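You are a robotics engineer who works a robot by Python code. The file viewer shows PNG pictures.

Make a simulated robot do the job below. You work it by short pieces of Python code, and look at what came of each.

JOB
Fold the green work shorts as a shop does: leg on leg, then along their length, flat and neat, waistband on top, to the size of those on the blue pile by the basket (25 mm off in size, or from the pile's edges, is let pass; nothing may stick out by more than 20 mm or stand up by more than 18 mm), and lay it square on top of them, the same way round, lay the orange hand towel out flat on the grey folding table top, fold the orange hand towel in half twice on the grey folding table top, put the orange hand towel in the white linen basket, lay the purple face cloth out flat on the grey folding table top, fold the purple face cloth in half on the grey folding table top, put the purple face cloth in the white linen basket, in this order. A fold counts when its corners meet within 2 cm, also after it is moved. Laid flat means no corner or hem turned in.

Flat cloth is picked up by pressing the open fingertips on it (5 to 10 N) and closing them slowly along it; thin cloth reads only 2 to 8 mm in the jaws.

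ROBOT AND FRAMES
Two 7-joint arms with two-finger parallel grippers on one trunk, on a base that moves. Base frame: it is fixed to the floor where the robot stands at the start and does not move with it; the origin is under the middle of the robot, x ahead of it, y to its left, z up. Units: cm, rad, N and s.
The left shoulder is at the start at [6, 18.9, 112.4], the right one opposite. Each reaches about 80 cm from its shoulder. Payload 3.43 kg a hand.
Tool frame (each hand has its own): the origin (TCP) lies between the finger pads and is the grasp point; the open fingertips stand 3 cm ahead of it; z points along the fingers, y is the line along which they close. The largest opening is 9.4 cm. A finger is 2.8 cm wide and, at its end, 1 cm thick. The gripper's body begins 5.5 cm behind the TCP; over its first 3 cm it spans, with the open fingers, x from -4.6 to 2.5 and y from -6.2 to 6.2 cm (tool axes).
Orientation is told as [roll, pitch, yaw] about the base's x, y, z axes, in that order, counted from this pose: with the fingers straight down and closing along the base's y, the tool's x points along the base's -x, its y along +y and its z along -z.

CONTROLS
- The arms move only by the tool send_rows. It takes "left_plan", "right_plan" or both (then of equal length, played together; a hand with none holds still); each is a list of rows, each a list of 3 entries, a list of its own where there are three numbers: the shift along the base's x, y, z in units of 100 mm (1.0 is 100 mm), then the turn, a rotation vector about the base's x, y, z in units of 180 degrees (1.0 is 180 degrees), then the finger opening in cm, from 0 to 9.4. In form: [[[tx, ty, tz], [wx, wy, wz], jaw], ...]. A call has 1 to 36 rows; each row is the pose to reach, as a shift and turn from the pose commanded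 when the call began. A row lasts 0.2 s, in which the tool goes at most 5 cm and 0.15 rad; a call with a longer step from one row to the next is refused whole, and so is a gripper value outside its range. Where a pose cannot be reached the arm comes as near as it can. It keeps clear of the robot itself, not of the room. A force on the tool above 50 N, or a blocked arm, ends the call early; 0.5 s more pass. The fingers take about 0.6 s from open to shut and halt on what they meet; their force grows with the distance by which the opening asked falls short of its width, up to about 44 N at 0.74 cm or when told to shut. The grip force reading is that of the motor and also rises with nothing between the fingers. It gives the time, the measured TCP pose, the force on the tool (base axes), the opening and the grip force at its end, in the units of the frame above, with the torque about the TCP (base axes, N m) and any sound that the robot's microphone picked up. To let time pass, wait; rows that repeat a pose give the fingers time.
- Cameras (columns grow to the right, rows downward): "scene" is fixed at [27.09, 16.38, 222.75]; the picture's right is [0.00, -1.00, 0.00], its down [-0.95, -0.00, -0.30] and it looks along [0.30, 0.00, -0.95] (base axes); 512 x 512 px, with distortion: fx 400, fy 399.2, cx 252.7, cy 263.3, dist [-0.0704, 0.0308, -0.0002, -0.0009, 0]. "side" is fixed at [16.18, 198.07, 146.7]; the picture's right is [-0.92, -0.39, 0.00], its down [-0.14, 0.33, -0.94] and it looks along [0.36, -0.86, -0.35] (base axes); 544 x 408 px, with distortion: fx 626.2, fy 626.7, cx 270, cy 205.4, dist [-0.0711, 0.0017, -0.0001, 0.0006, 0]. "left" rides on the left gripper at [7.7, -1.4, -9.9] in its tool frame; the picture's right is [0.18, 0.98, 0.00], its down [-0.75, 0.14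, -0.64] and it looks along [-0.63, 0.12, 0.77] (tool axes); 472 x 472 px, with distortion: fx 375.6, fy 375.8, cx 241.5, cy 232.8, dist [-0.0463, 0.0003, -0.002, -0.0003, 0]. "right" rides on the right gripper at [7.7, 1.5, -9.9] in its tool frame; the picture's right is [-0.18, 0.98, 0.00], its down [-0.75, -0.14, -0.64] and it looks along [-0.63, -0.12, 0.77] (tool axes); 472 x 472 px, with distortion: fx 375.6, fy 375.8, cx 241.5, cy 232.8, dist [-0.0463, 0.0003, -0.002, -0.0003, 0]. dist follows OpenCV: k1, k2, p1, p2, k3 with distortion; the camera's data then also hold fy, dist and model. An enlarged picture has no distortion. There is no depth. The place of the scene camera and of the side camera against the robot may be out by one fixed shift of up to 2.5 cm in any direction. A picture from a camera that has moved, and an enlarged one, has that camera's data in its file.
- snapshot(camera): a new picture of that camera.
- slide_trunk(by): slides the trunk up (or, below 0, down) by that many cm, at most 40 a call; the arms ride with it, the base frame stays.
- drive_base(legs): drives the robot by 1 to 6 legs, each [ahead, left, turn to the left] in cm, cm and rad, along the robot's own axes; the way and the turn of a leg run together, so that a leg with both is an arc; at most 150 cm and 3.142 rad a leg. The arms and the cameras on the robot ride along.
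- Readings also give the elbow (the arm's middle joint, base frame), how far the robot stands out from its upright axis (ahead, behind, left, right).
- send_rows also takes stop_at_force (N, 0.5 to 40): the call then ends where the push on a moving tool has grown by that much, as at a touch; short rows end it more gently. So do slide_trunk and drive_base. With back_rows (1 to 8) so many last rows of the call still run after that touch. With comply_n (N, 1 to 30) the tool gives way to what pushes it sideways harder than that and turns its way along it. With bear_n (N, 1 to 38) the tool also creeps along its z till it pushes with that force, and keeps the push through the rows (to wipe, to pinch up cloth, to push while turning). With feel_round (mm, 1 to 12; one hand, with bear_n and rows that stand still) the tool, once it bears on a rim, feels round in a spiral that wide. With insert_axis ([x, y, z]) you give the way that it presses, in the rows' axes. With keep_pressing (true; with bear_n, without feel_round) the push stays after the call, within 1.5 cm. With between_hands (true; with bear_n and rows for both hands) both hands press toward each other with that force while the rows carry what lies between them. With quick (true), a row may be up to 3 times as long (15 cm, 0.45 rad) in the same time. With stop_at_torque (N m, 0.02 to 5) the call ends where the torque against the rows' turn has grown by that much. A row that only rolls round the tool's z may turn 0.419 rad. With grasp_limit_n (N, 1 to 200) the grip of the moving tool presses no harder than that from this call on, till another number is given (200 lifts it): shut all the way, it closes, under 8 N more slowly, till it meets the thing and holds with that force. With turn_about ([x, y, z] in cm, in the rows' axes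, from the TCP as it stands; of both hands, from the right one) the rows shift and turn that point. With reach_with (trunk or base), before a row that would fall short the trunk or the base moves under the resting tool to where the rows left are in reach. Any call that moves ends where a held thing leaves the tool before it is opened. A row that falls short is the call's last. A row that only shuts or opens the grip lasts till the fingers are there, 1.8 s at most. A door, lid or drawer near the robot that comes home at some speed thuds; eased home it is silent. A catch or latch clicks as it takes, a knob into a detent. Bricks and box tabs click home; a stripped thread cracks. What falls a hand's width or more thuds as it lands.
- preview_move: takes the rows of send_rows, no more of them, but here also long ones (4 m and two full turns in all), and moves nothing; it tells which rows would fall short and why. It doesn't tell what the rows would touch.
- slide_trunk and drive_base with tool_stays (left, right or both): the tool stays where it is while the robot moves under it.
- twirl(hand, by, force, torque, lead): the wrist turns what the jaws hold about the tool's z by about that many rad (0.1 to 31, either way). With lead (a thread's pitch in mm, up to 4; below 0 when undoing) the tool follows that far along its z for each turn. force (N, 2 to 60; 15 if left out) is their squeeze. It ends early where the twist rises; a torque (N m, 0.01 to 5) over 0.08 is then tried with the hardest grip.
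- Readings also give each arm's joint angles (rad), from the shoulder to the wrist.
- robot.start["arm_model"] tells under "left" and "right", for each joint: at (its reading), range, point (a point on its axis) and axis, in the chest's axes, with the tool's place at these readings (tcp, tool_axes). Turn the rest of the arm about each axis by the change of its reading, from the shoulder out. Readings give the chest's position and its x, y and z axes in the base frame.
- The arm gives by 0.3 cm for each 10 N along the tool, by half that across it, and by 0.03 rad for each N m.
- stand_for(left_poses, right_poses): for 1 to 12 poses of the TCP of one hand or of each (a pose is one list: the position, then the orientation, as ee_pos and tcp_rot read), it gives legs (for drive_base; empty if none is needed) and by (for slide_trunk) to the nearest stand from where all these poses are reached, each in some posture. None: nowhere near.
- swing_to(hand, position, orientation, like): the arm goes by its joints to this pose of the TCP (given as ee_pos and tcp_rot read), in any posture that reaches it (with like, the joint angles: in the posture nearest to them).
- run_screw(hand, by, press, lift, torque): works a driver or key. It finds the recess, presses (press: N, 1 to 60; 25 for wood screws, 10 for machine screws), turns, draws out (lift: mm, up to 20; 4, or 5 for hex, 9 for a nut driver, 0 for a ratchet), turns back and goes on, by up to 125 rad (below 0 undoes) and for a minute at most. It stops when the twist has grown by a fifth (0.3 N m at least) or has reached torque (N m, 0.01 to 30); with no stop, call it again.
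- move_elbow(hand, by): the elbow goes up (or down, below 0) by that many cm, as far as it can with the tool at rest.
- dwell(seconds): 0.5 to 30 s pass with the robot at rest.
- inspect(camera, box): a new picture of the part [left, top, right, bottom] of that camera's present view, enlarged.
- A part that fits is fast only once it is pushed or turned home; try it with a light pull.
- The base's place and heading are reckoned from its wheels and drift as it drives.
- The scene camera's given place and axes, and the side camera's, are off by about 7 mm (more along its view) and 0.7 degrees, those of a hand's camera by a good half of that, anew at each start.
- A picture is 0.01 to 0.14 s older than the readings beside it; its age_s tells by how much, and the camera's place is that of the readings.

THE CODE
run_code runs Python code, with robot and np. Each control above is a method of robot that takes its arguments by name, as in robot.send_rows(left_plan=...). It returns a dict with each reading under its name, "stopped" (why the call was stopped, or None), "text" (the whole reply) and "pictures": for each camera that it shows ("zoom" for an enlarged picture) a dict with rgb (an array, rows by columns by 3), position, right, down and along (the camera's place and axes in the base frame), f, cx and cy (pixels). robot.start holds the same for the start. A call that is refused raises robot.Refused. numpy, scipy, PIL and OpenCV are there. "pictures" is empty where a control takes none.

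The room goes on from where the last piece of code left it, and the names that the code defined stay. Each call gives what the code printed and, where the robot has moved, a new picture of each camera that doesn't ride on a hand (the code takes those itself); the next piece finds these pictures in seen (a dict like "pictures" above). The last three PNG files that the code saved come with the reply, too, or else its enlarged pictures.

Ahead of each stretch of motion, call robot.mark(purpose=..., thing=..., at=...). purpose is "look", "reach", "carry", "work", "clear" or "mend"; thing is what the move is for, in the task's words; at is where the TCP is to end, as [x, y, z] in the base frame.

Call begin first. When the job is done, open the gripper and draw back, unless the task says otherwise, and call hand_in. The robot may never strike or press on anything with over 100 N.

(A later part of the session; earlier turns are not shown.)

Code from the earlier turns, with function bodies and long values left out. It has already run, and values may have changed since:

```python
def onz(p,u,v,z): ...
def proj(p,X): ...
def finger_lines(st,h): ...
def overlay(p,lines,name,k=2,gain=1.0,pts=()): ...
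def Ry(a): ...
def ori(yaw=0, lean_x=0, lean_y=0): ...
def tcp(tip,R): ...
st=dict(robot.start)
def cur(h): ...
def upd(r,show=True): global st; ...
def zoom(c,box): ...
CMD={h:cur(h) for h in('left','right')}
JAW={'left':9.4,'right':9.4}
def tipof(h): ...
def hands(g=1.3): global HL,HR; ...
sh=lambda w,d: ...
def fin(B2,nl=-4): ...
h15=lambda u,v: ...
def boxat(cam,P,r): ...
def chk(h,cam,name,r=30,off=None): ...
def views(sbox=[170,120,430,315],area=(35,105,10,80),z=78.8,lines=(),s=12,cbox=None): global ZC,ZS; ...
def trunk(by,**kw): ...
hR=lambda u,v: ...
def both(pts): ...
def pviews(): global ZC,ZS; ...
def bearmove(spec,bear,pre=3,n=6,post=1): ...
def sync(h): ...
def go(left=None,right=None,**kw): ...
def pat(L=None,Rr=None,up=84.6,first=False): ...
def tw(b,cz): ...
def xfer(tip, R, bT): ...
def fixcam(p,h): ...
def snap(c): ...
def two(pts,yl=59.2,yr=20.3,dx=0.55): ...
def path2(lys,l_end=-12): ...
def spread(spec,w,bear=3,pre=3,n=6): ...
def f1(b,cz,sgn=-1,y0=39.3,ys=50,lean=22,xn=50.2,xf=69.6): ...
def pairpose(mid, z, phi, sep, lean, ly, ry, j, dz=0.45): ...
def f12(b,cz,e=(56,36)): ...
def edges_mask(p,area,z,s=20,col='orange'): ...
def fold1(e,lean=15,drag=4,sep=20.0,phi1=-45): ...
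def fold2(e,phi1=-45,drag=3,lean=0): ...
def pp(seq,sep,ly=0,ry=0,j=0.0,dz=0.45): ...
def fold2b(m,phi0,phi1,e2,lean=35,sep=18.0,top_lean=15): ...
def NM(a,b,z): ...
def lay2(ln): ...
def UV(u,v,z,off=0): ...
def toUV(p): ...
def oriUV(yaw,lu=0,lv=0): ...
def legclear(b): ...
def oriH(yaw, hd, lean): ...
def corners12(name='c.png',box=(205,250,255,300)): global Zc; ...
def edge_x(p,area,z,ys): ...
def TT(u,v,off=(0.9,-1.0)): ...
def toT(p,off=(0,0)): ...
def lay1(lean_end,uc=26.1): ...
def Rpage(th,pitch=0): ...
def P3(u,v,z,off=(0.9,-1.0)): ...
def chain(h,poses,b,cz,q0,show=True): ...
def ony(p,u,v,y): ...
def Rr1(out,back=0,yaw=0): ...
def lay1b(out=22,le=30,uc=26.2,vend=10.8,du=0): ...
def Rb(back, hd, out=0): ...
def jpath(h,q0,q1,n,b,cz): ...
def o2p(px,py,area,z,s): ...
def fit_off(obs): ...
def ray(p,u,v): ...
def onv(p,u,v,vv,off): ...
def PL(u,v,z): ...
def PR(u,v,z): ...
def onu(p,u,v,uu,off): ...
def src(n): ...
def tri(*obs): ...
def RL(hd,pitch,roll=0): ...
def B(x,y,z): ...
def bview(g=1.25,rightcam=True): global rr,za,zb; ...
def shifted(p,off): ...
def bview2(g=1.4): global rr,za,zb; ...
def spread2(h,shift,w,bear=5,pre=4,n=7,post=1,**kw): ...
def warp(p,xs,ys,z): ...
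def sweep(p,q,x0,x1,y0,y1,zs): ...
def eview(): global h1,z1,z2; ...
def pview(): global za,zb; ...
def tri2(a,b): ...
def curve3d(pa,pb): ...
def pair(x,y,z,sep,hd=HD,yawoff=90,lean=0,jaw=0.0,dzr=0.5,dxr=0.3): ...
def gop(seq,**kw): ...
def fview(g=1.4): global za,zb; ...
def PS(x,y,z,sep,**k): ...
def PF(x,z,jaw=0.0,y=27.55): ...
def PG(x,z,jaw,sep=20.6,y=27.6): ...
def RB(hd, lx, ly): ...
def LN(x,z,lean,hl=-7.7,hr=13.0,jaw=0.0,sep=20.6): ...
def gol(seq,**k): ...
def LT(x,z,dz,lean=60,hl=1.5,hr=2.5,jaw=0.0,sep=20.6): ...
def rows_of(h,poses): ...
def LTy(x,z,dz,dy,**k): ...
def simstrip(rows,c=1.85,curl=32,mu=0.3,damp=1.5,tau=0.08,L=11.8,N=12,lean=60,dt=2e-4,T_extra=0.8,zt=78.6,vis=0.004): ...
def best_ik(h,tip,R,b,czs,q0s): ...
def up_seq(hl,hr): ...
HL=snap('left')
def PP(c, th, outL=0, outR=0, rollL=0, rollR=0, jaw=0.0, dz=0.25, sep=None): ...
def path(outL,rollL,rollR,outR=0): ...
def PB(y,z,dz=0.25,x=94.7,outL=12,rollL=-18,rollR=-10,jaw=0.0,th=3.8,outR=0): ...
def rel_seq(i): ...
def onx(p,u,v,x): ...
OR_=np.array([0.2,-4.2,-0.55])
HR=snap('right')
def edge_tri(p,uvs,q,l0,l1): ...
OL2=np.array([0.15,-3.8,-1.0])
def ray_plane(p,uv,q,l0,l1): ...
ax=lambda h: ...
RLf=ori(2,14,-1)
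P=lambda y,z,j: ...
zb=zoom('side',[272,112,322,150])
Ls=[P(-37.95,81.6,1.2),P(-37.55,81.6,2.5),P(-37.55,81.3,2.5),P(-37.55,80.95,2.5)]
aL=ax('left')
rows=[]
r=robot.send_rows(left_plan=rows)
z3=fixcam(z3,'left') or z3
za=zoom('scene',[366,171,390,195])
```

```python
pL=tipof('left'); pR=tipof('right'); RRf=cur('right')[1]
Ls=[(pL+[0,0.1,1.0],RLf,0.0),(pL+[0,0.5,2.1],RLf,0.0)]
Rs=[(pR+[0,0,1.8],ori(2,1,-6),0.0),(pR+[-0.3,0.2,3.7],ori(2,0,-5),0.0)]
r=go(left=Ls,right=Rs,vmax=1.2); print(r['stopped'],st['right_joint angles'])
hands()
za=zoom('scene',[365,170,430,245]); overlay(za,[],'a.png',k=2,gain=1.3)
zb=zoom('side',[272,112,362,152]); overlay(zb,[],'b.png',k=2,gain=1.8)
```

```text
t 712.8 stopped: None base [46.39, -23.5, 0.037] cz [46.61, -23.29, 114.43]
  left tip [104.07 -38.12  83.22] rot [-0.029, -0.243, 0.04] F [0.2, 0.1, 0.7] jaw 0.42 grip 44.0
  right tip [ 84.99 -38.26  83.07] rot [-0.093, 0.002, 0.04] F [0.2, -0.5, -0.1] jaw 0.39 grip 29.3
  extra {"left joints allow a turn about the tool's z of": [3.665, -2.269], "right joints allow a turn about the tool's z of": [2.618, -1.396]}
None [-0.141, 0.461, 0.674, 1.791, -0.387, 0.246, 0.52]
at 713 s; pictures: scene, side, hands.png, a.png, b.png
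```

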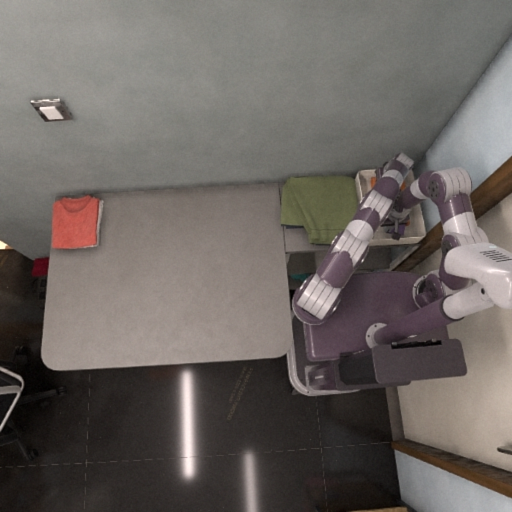

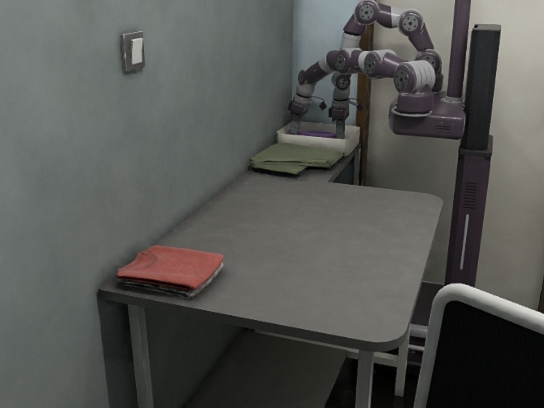

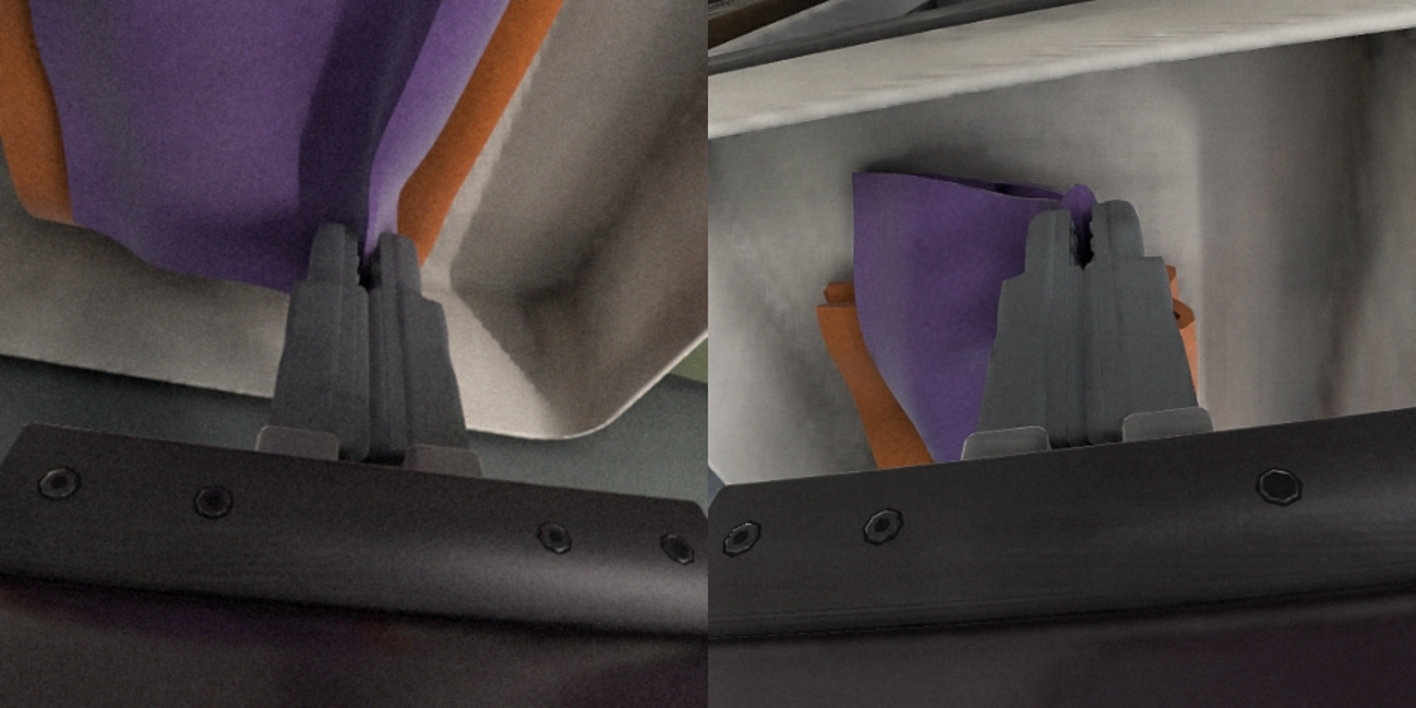

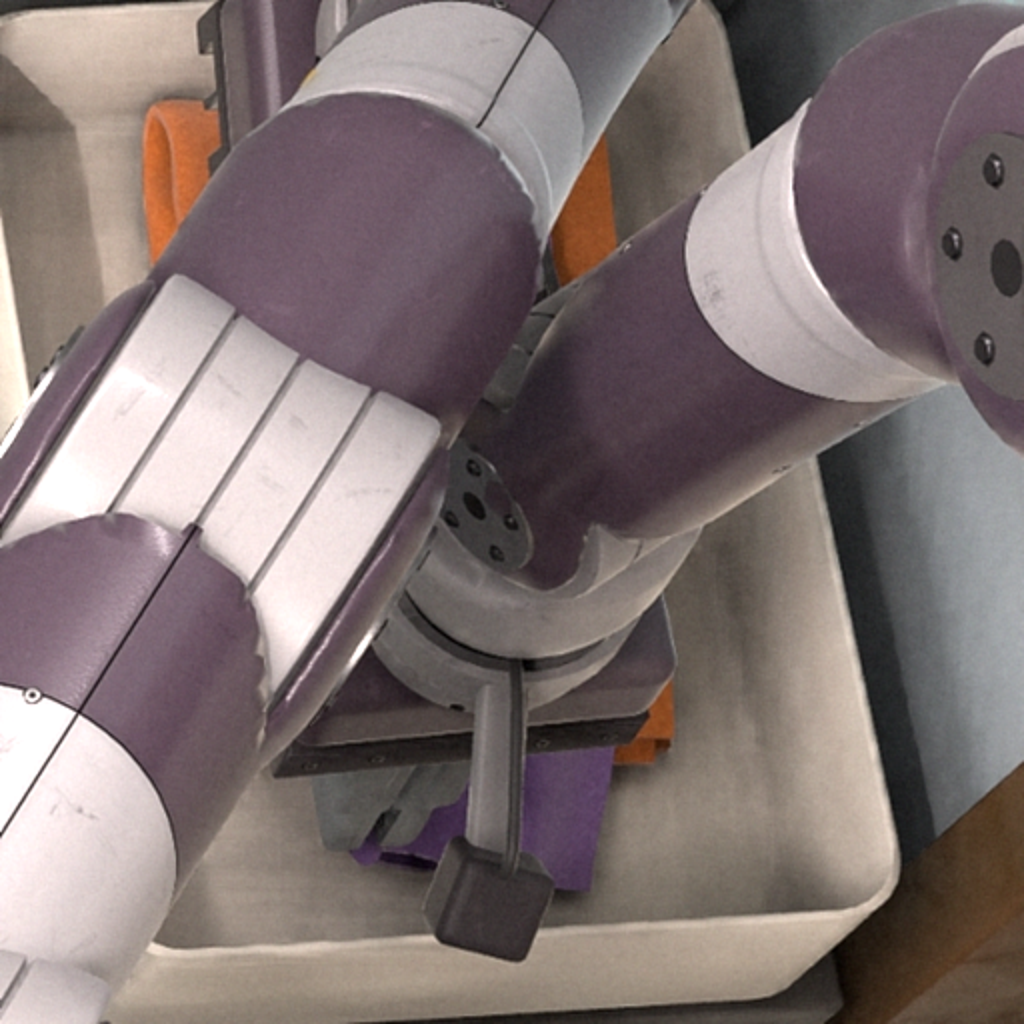

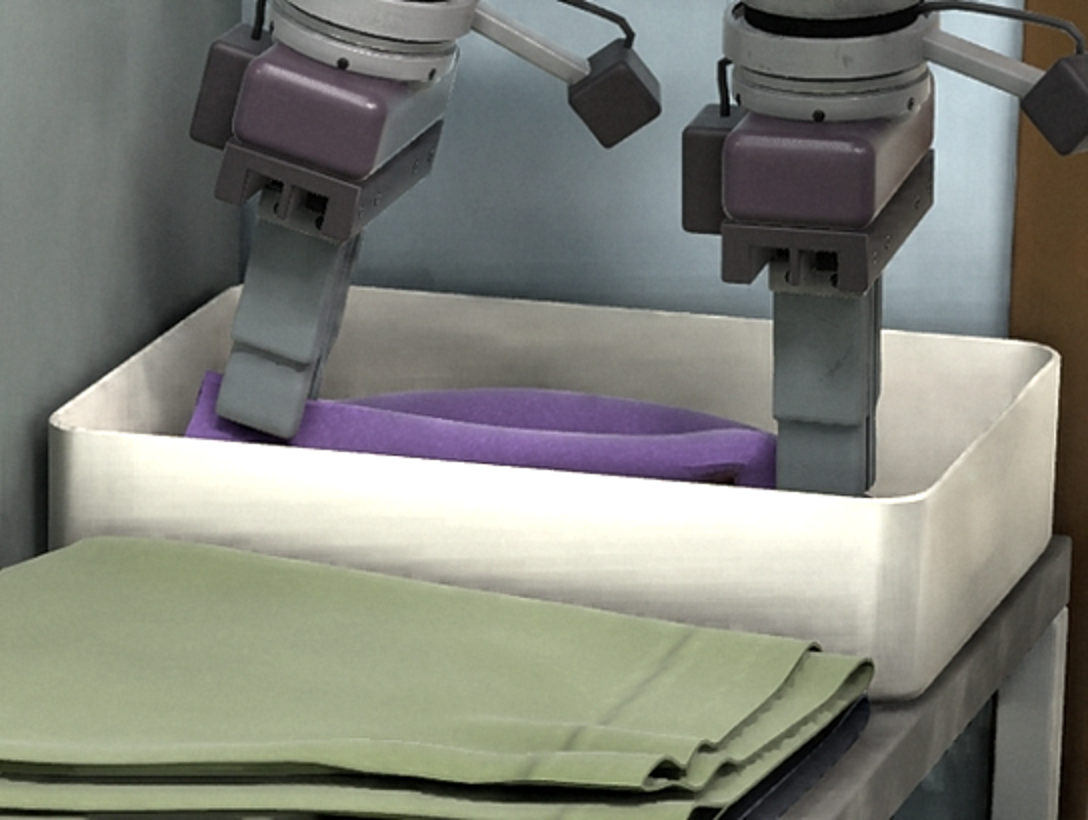

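```python
pL=tipof('left'); pR=tipof('right')
Ls=[(np.array([103.9,-33.6,83.3]),RLf,0.0)]
Rs=[(np.array([84.85,-33.9,83.2]),ori(2,0,-4),0.0)]
robot.mark(purpose='mend',thing='purple face cloth',at=[float(v) for v in tcp(*Ls[0][:2])])
r=go(left=Ls,right=Rs,vmax=1.0); print(r['stopped'],st['right_joint angles'])
hands()
za=zoom('scene',[360,170,425,245]); overlay(za,[],'a.png',k=2,gain=1.3)
zb=zoom('side',[272,112,362,152]); overlay(zb,[],'b.png',k=2,gain=1.8)
```

```text
t 714.2 stopped: None base [46.39, -23.5, 0.037] cz [46.57, -23.23, 114.46]
  left tip [103.91 -33.54  83.25] rot [-0.03, -0.244, 0.044] F [-0.1, 0.1, 0.7] jaw 0.42 grip 43.7
  right tip [ 84.83 -33.87  83.13] rot [-0.077, 0.001, 0.04] F [0.2, -0.5, -0.7] jaw 0.39 grip 28.8
  extra {"left joints allow a turn about the tool's z of": [3.665, -2.269], "right joints allow a turn about the tool's z of": [2.443, -2.618]}
None [-0.262, 0.485, 0.646, 1.773, -0.288, 0.267, 0.541]
at 714 s; pictures: scene, side, hands.png, a.png, b.png
```

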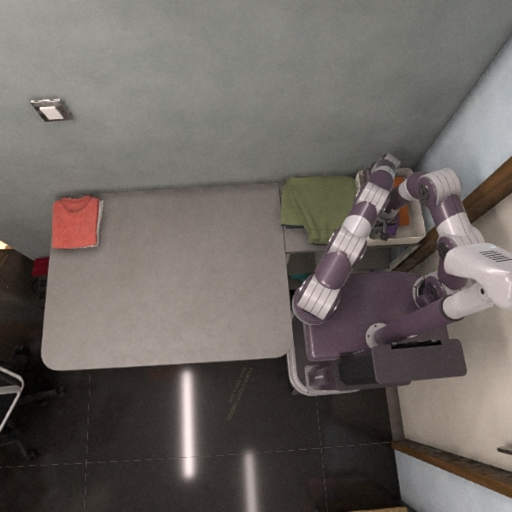

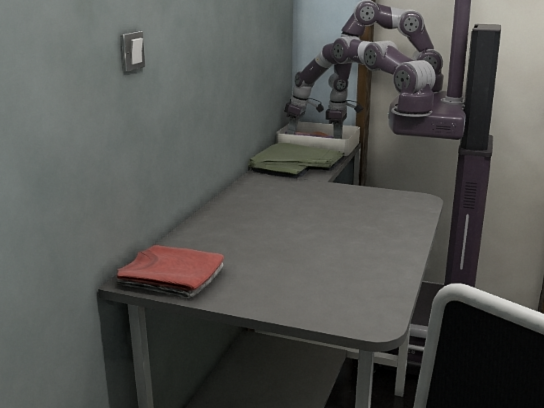

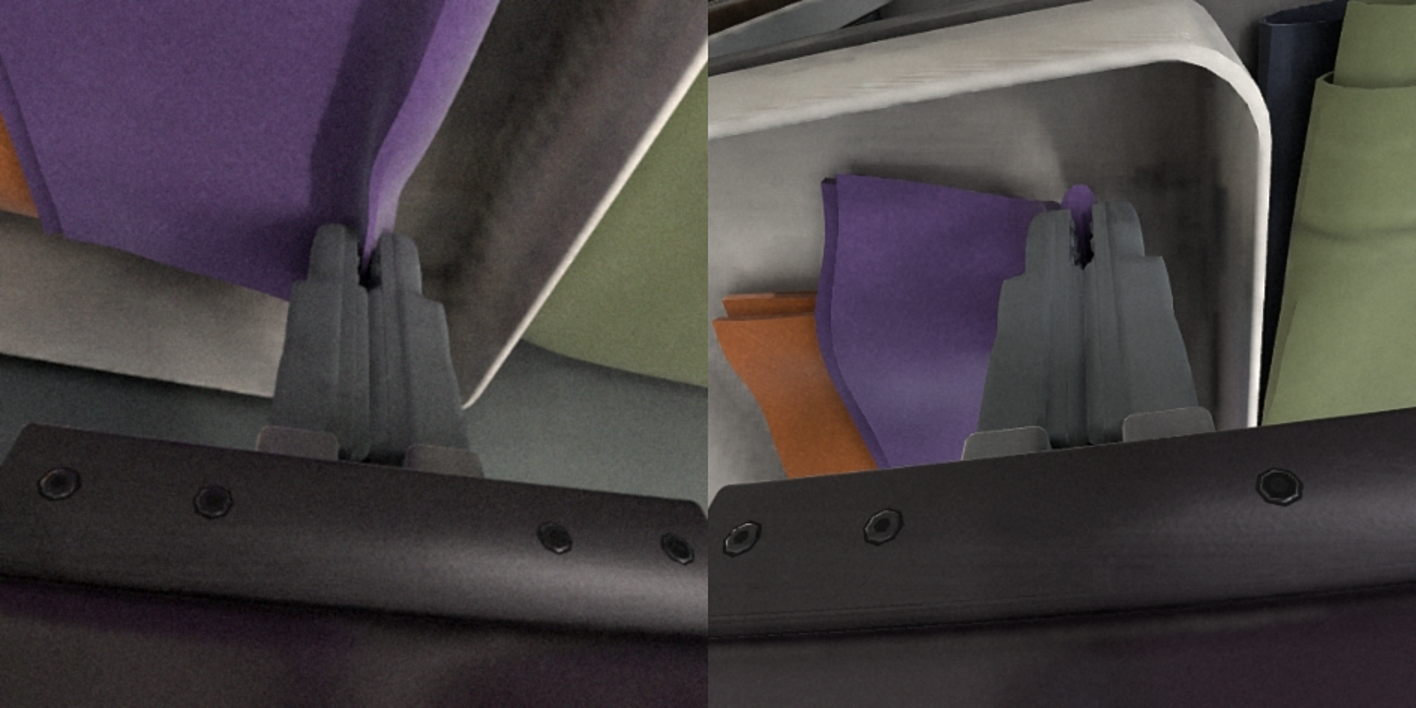

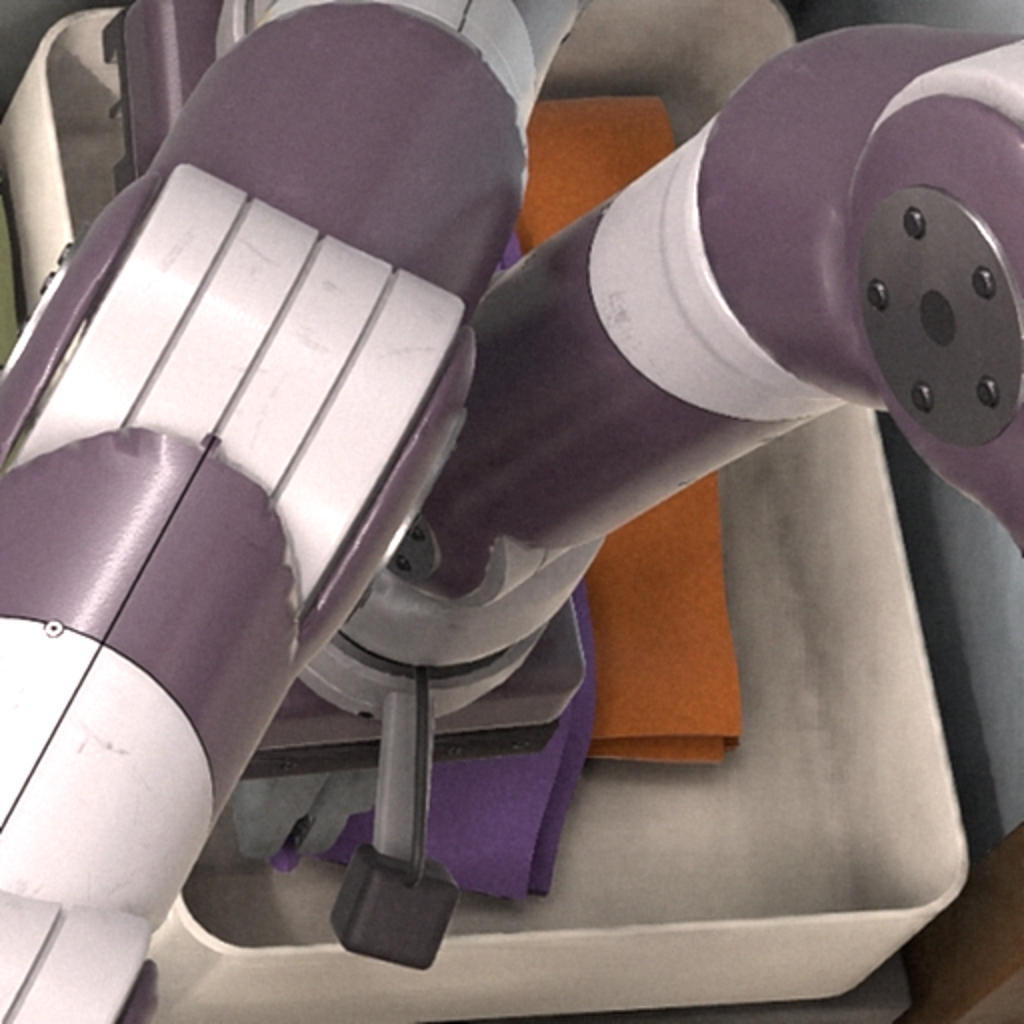

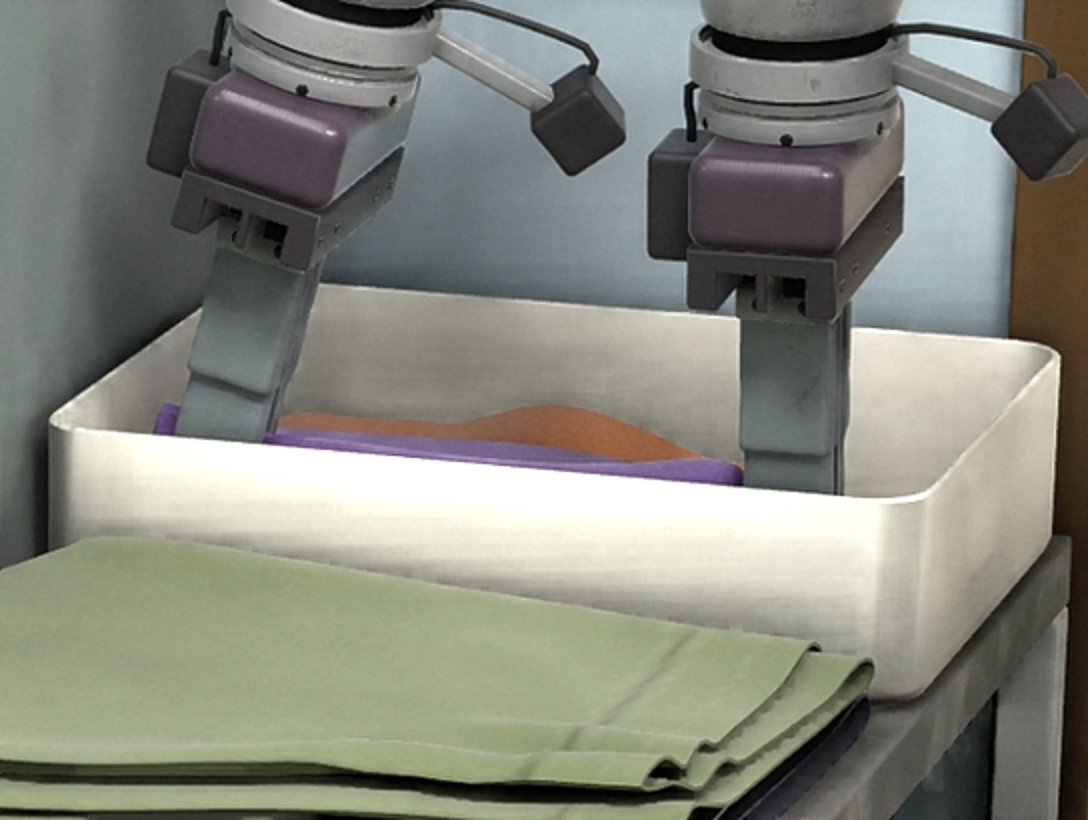

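```python
RRn=ori(2,0,-4)
PL=lambda y,z,j,x=103.9:(np.array([x,y,z]),RLf,j); PR=lambda y,z,j,x=84.95:(np.array([x,y,z]),RRn,j)
Ls=[PL(-33.55,83.0,0),PL(-33.5,82.8,0),PL(-33.6,82.8,1.6),PL(-33.8,83.0,2.4),PL(-33.9,84.0,2.4),PL(-34.0,86.0,2.4),PL(-34.3,88.0,2.8),PL(-35.0,90.0,3.6,103.5),PL(-35.5,91.0,4.2,103.2)]
Rs=[PR(-33.85,82.5,0),PR(-33.8,81.9,0),PR(-33.95,81.9,1.6),PR(-34.3,82.1,2.3),PR(-34.4,83.3,2.3),PR(-34.6,85.6,2.3),PR(-35.2,88.0,2.8,84.5),PR(-36.4,89.8,3.6,83.5),PR(-37.2,90.5,4.2,82.8)]
pl=dict(left_plan=rows_of('left',Ls),right_plan=rows_of('right',Rs))
t=robot.preview_move(**pl)['text']; print(t)
if 'every row is in reach' in t:
    robot.mark(purpose='clear',thing='purple face cloth',at=[float(v) for v in tcp(Rs[-1][0],Rs[-1][1])])
    r=robot.send_rows(**pl); upd(r)
    for h,s in(('left',Ls[-1]),('right',Rs[-1])): CMD[h]=(tcp(s[0],s[1]),s[1]); JAW[h]=4.2
    hands()
    HLs=shifted(HL,OL2); HRs=shifted(HR,OR_)
    u,v=proj(HLs,np.array([106.5,-38.5,82.5])); z3=zoom('left',[max(0,u-60),max(0,v-60),max(0,u-60)+120,max(0,v-60)+120]); z3=fixcam(z3,'left') or z3; overlay(z3,[],'b.png',k=2,gain=2.0)
    u,v=proj(HRs,np.array([85.5,-40.5,80.8])); z4=zoom('right',[max(0,u-90),max(0,v-80),max(0,u-90)+170,max(0,v-80)+170]); z4=fixcam(z4,'right') or z4; overlay(z4,[],'c.png',k=2,gain=1.8)
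```

```text
every row is in reach
t 716.5 stopped: None base [46.39, -23.5, 0.037] cz [46.55, -23.27, 114.45]
  left tip [103.14 -35.47  90.97] rot [-0.028, -0.249, 0.044] F [0.5, 0.1, 1.0] jaw 4.16 grip 0.0
  right tip [ 82.8  -37.17  90.41] rot [-0.07, 0.002, 0.04] F [0.0, -0.6, 0.0] jaw 4.19 grip 0.1
  extra {"left joints allow a turn about the tool's z of": [3.665, -2.269], "right joints allow a turn about the tool's z of": [2.618, -3.316]}
at 716 s; pictures: scene, side, hands.png, b.png, c.png
```

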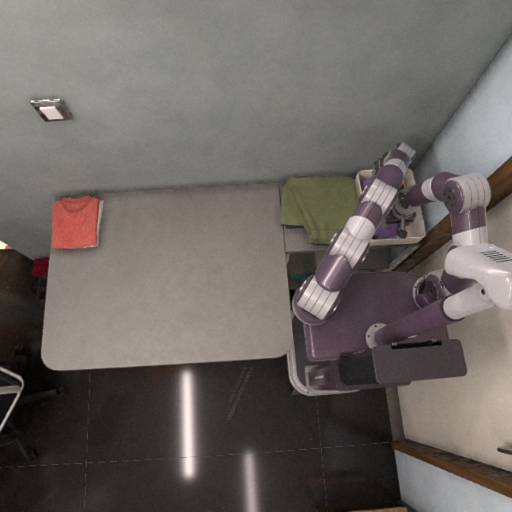

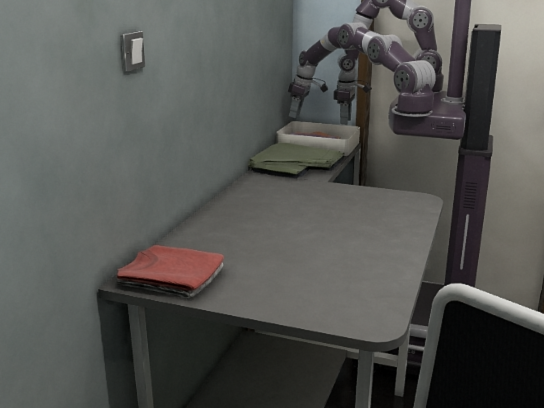

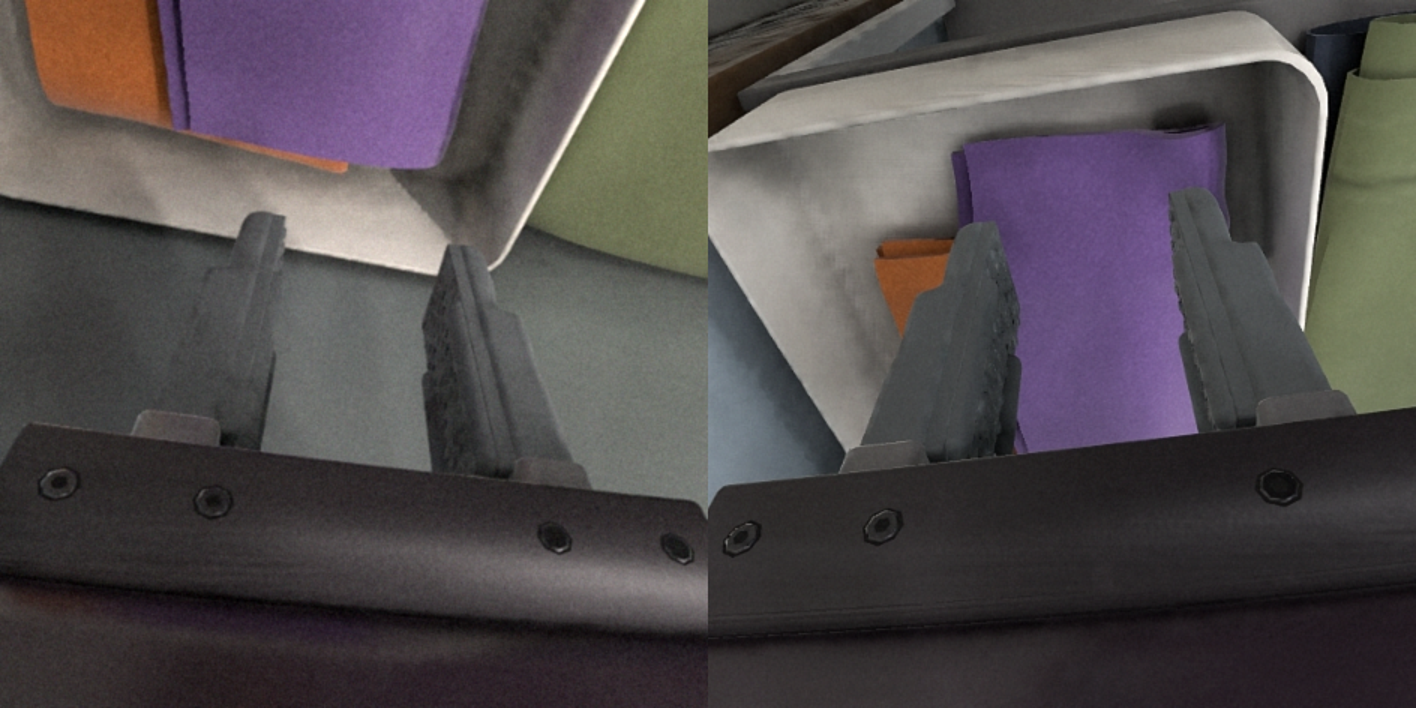

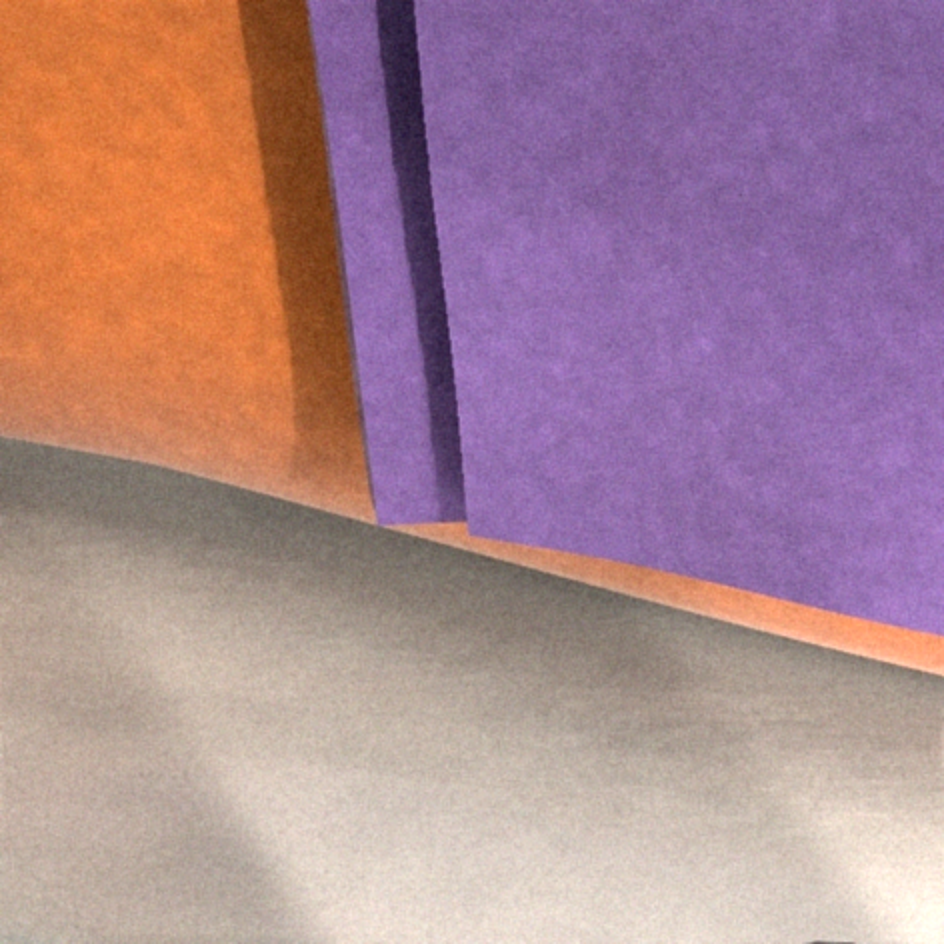

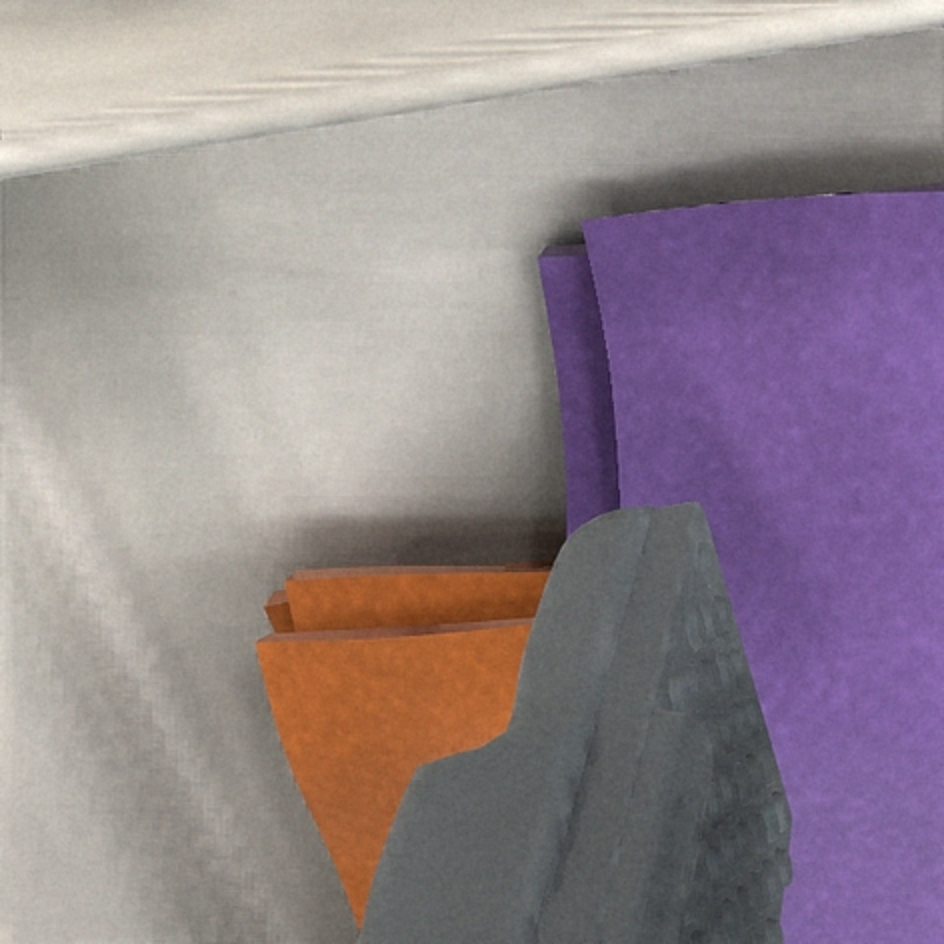

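```python
z3s=shifted(z3,OL2); z4s=shifted(z4,OR_)
a=onz(z3s,378/2,523/2,82.5); b_=onz(z3s,468/2,533/2,83.05); print('far pair',a.round(2),b_.round(2),round(float(np.linalg.norm(a-b_)),2))
a=onz(z4s,541/2,253/2,79.9); b_=onz(z4s,584/2,220/2,80.5); print('near pair',a.round(2),b_.round(2),round(float(np.linalg.norm(a-b_)),2))
HRa=z4s
Ls=[(np.array([96,-27,97.0]),ori(0,10,-3),7.0),(np.array([78,-6,102.0]),ori(0,0,0),9.2)]
Rs=[(np.array([80.5,-39,95.5]),ori(2,0,-3),7.0),(np.array([75.5,-41,101.0]),ori(2,0,0),9.2)]
go(left=Ls,right=Rs,dry=True)
robot.mark(purpose='clear',thing='purple face cloth',at=[float(v) for v in tcp(Rs[-1][0],Rs[-1][1])])
r=go(left=Ls,right=Rs,vmax=4.0); print(r['stopped'])
HR=snap('right'); HRs=shifted(HR,OR_); u,v=proj(HRs,np.array([87.5,-43.0,81.0])); print(u,v)
z5=zoom('right',[max(0,u-45),max(0,v-45),max(0,u-45)+90,max(0,v-45)+90]); z5=fixcam(z5,'right') or z5; overlay(z5,[],'c.png',k=2,gain=1.8)
za=zoom('scene',[275,135,435,295]); overlay(za,[],'a.png',k=2,gain=1.3)
zb=zoom('side',[240,108,370,185]); overlay(zb,[],'b.png',k=2,gain=1.6)
```

```text
far pair [107.07 -39.31  82.5 ] [106.57 -38.46  83.05] 1.14
near pair [ 83.41 -39.64  79.9 ] [ 82.88 -38.81  80.5 ] 1.15
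PREVIEW 12 rows: every row is in reach
t 720.1 stopped: None base [46.39, -23.5, 0.037] cz [46.42, -23.19, 114.7]
  left tip [ 78.03  -5.92 101.95] rot [0.0, -0.009, 0.001] F [0.9, 0.2, 0.6] jaw 9.18 grip 0.0
  right tip [ 75.43 -40.9  101.  ] rot [-0.009, -0.002, 0.042] F [0.2, -0.7, -0.2] jaw 9.1 grip 0.1
  extra {"left joints allow a turn about the tool's z of": [2.967, -2.793], "right joints allow a turn about the tool's z of": [2.967, -2.967]}
None
204.30170901686037 176.7571391145957
at 720 s; pictures: scene, side, c.png, a.png, b.png
```

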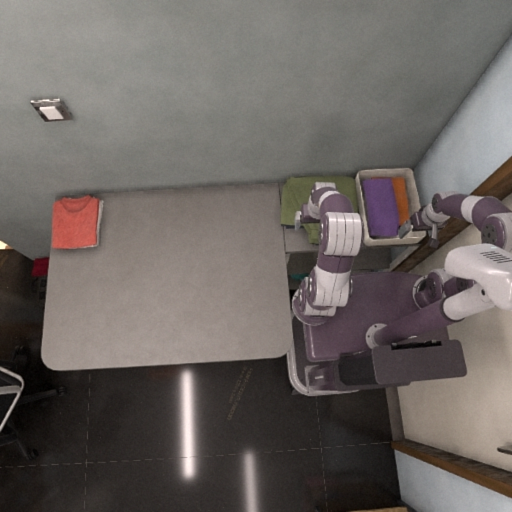

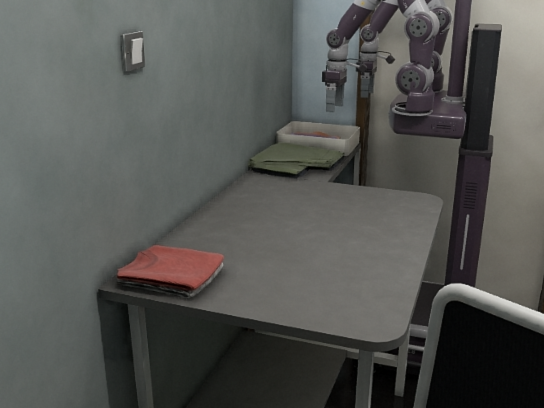

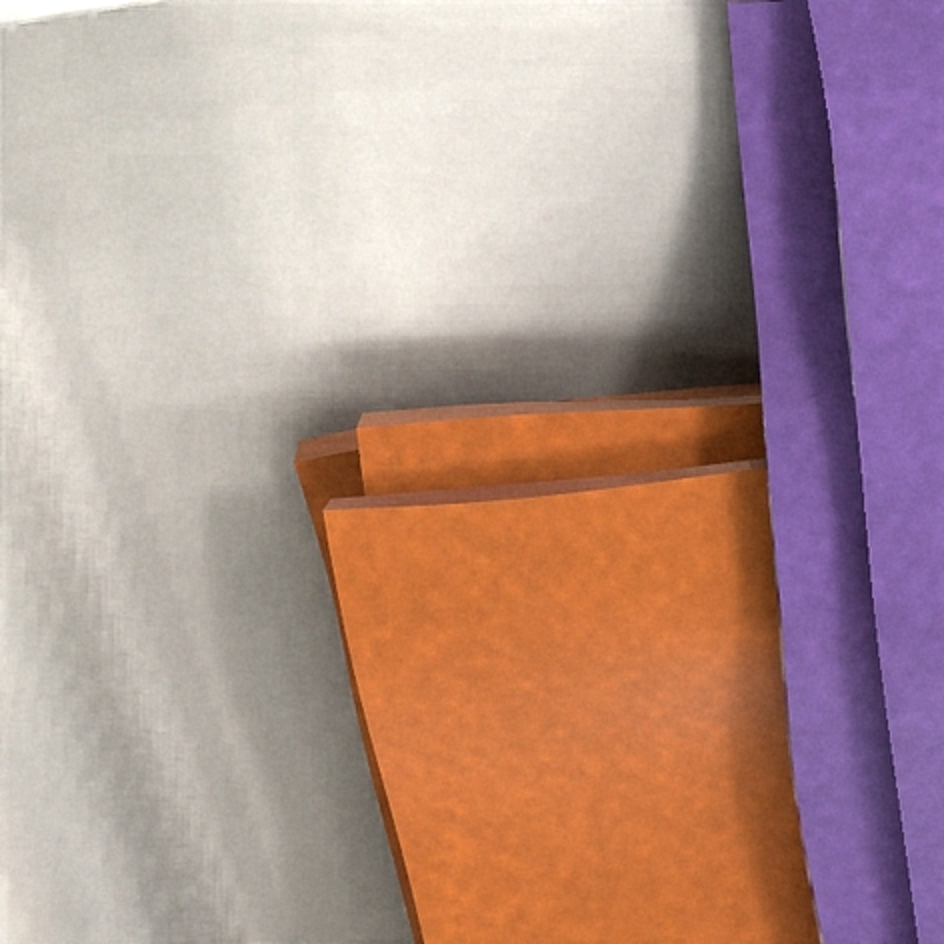

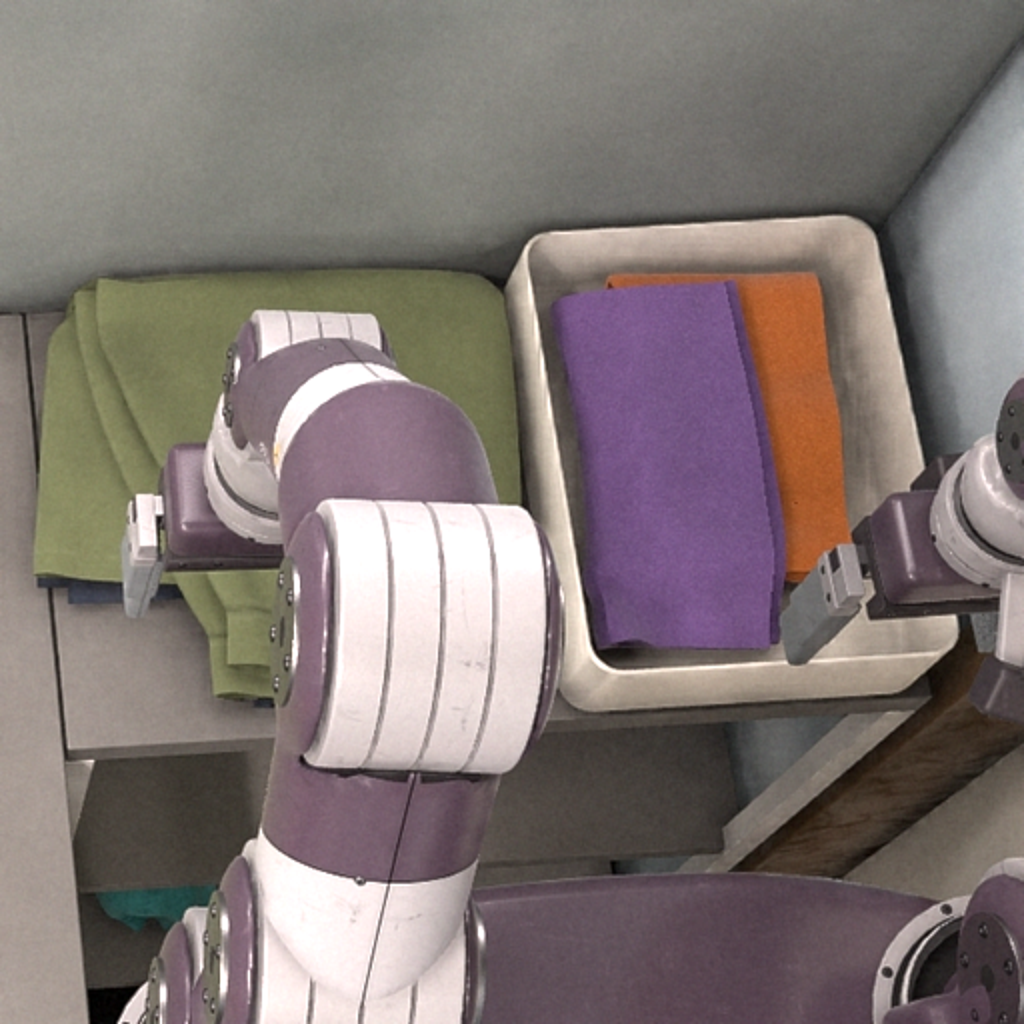

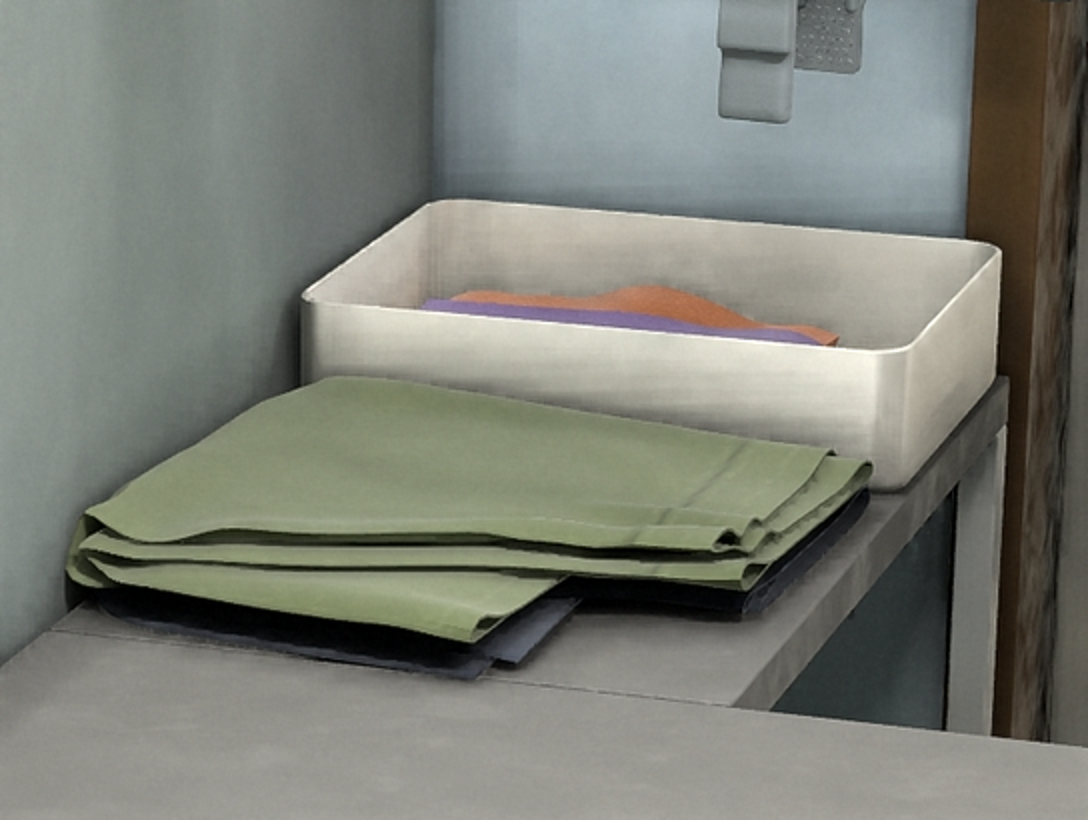

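```python
z5s=shifted(z5,OR_)
C={'top':((259,644),(326,508)),'second':((288,577),(360,420)),'bottom':((267,601),(298,450))}
Pts={k:tri((z4s,a[0]/2,a[1]/2),(z5s,b[0]/2,b[1]/2)) for k,(a,b) in C.items()}
print(Pts)
ks=list(Pts)
for i in range(3):
    for j in range(i+1,3): print(ks[i],ks[j],round(float(np.linalg.norm(Pts[ks[i]][0]-Pts[ks[j]][0])),2))
for k,z in (('top',81.5),('second',80.5),('bottom',79.8)): print(k,onz(z5s,C[k][1][0]/2,C[k][1][1]/2,z).round(2))
u,v=proj(HRs,np.array([87.6,-43.6,80.8])); z6=zoom('right',[u-20,v-20,u+20,v+20]); overlay(z6,[],'c.png',k=2,gain=2.2)
```

```text
{'top': (array([ 87.73, -44.59,  81.  ]), [0.02, 0.02]), 'second': (array([ 87.15, -44.18,  80.34]), [0.0, 0.0]), 'bottom': (array([ 87.96, -45.13,  79.4 ]), [0.01, 0.01])}
top second 0.97
top bottom 1.7
second bottom 1.56
top [ 87.42 -44.46  81.5 ]
second [ 87.05 -44.14  80.5 ]
bottom [ 87.71 -45.02  79.8 ]
at 720 s; pictures: c.png
```

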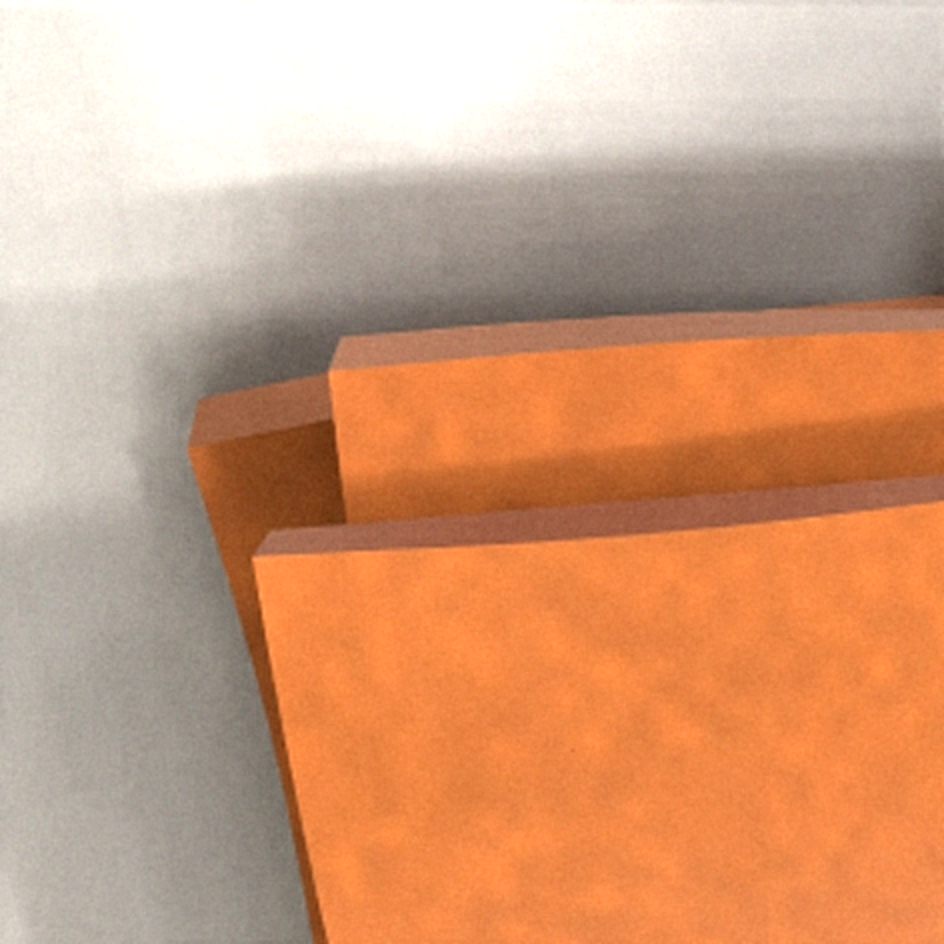

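Request:
hand_in()

```text
Handed in.
```

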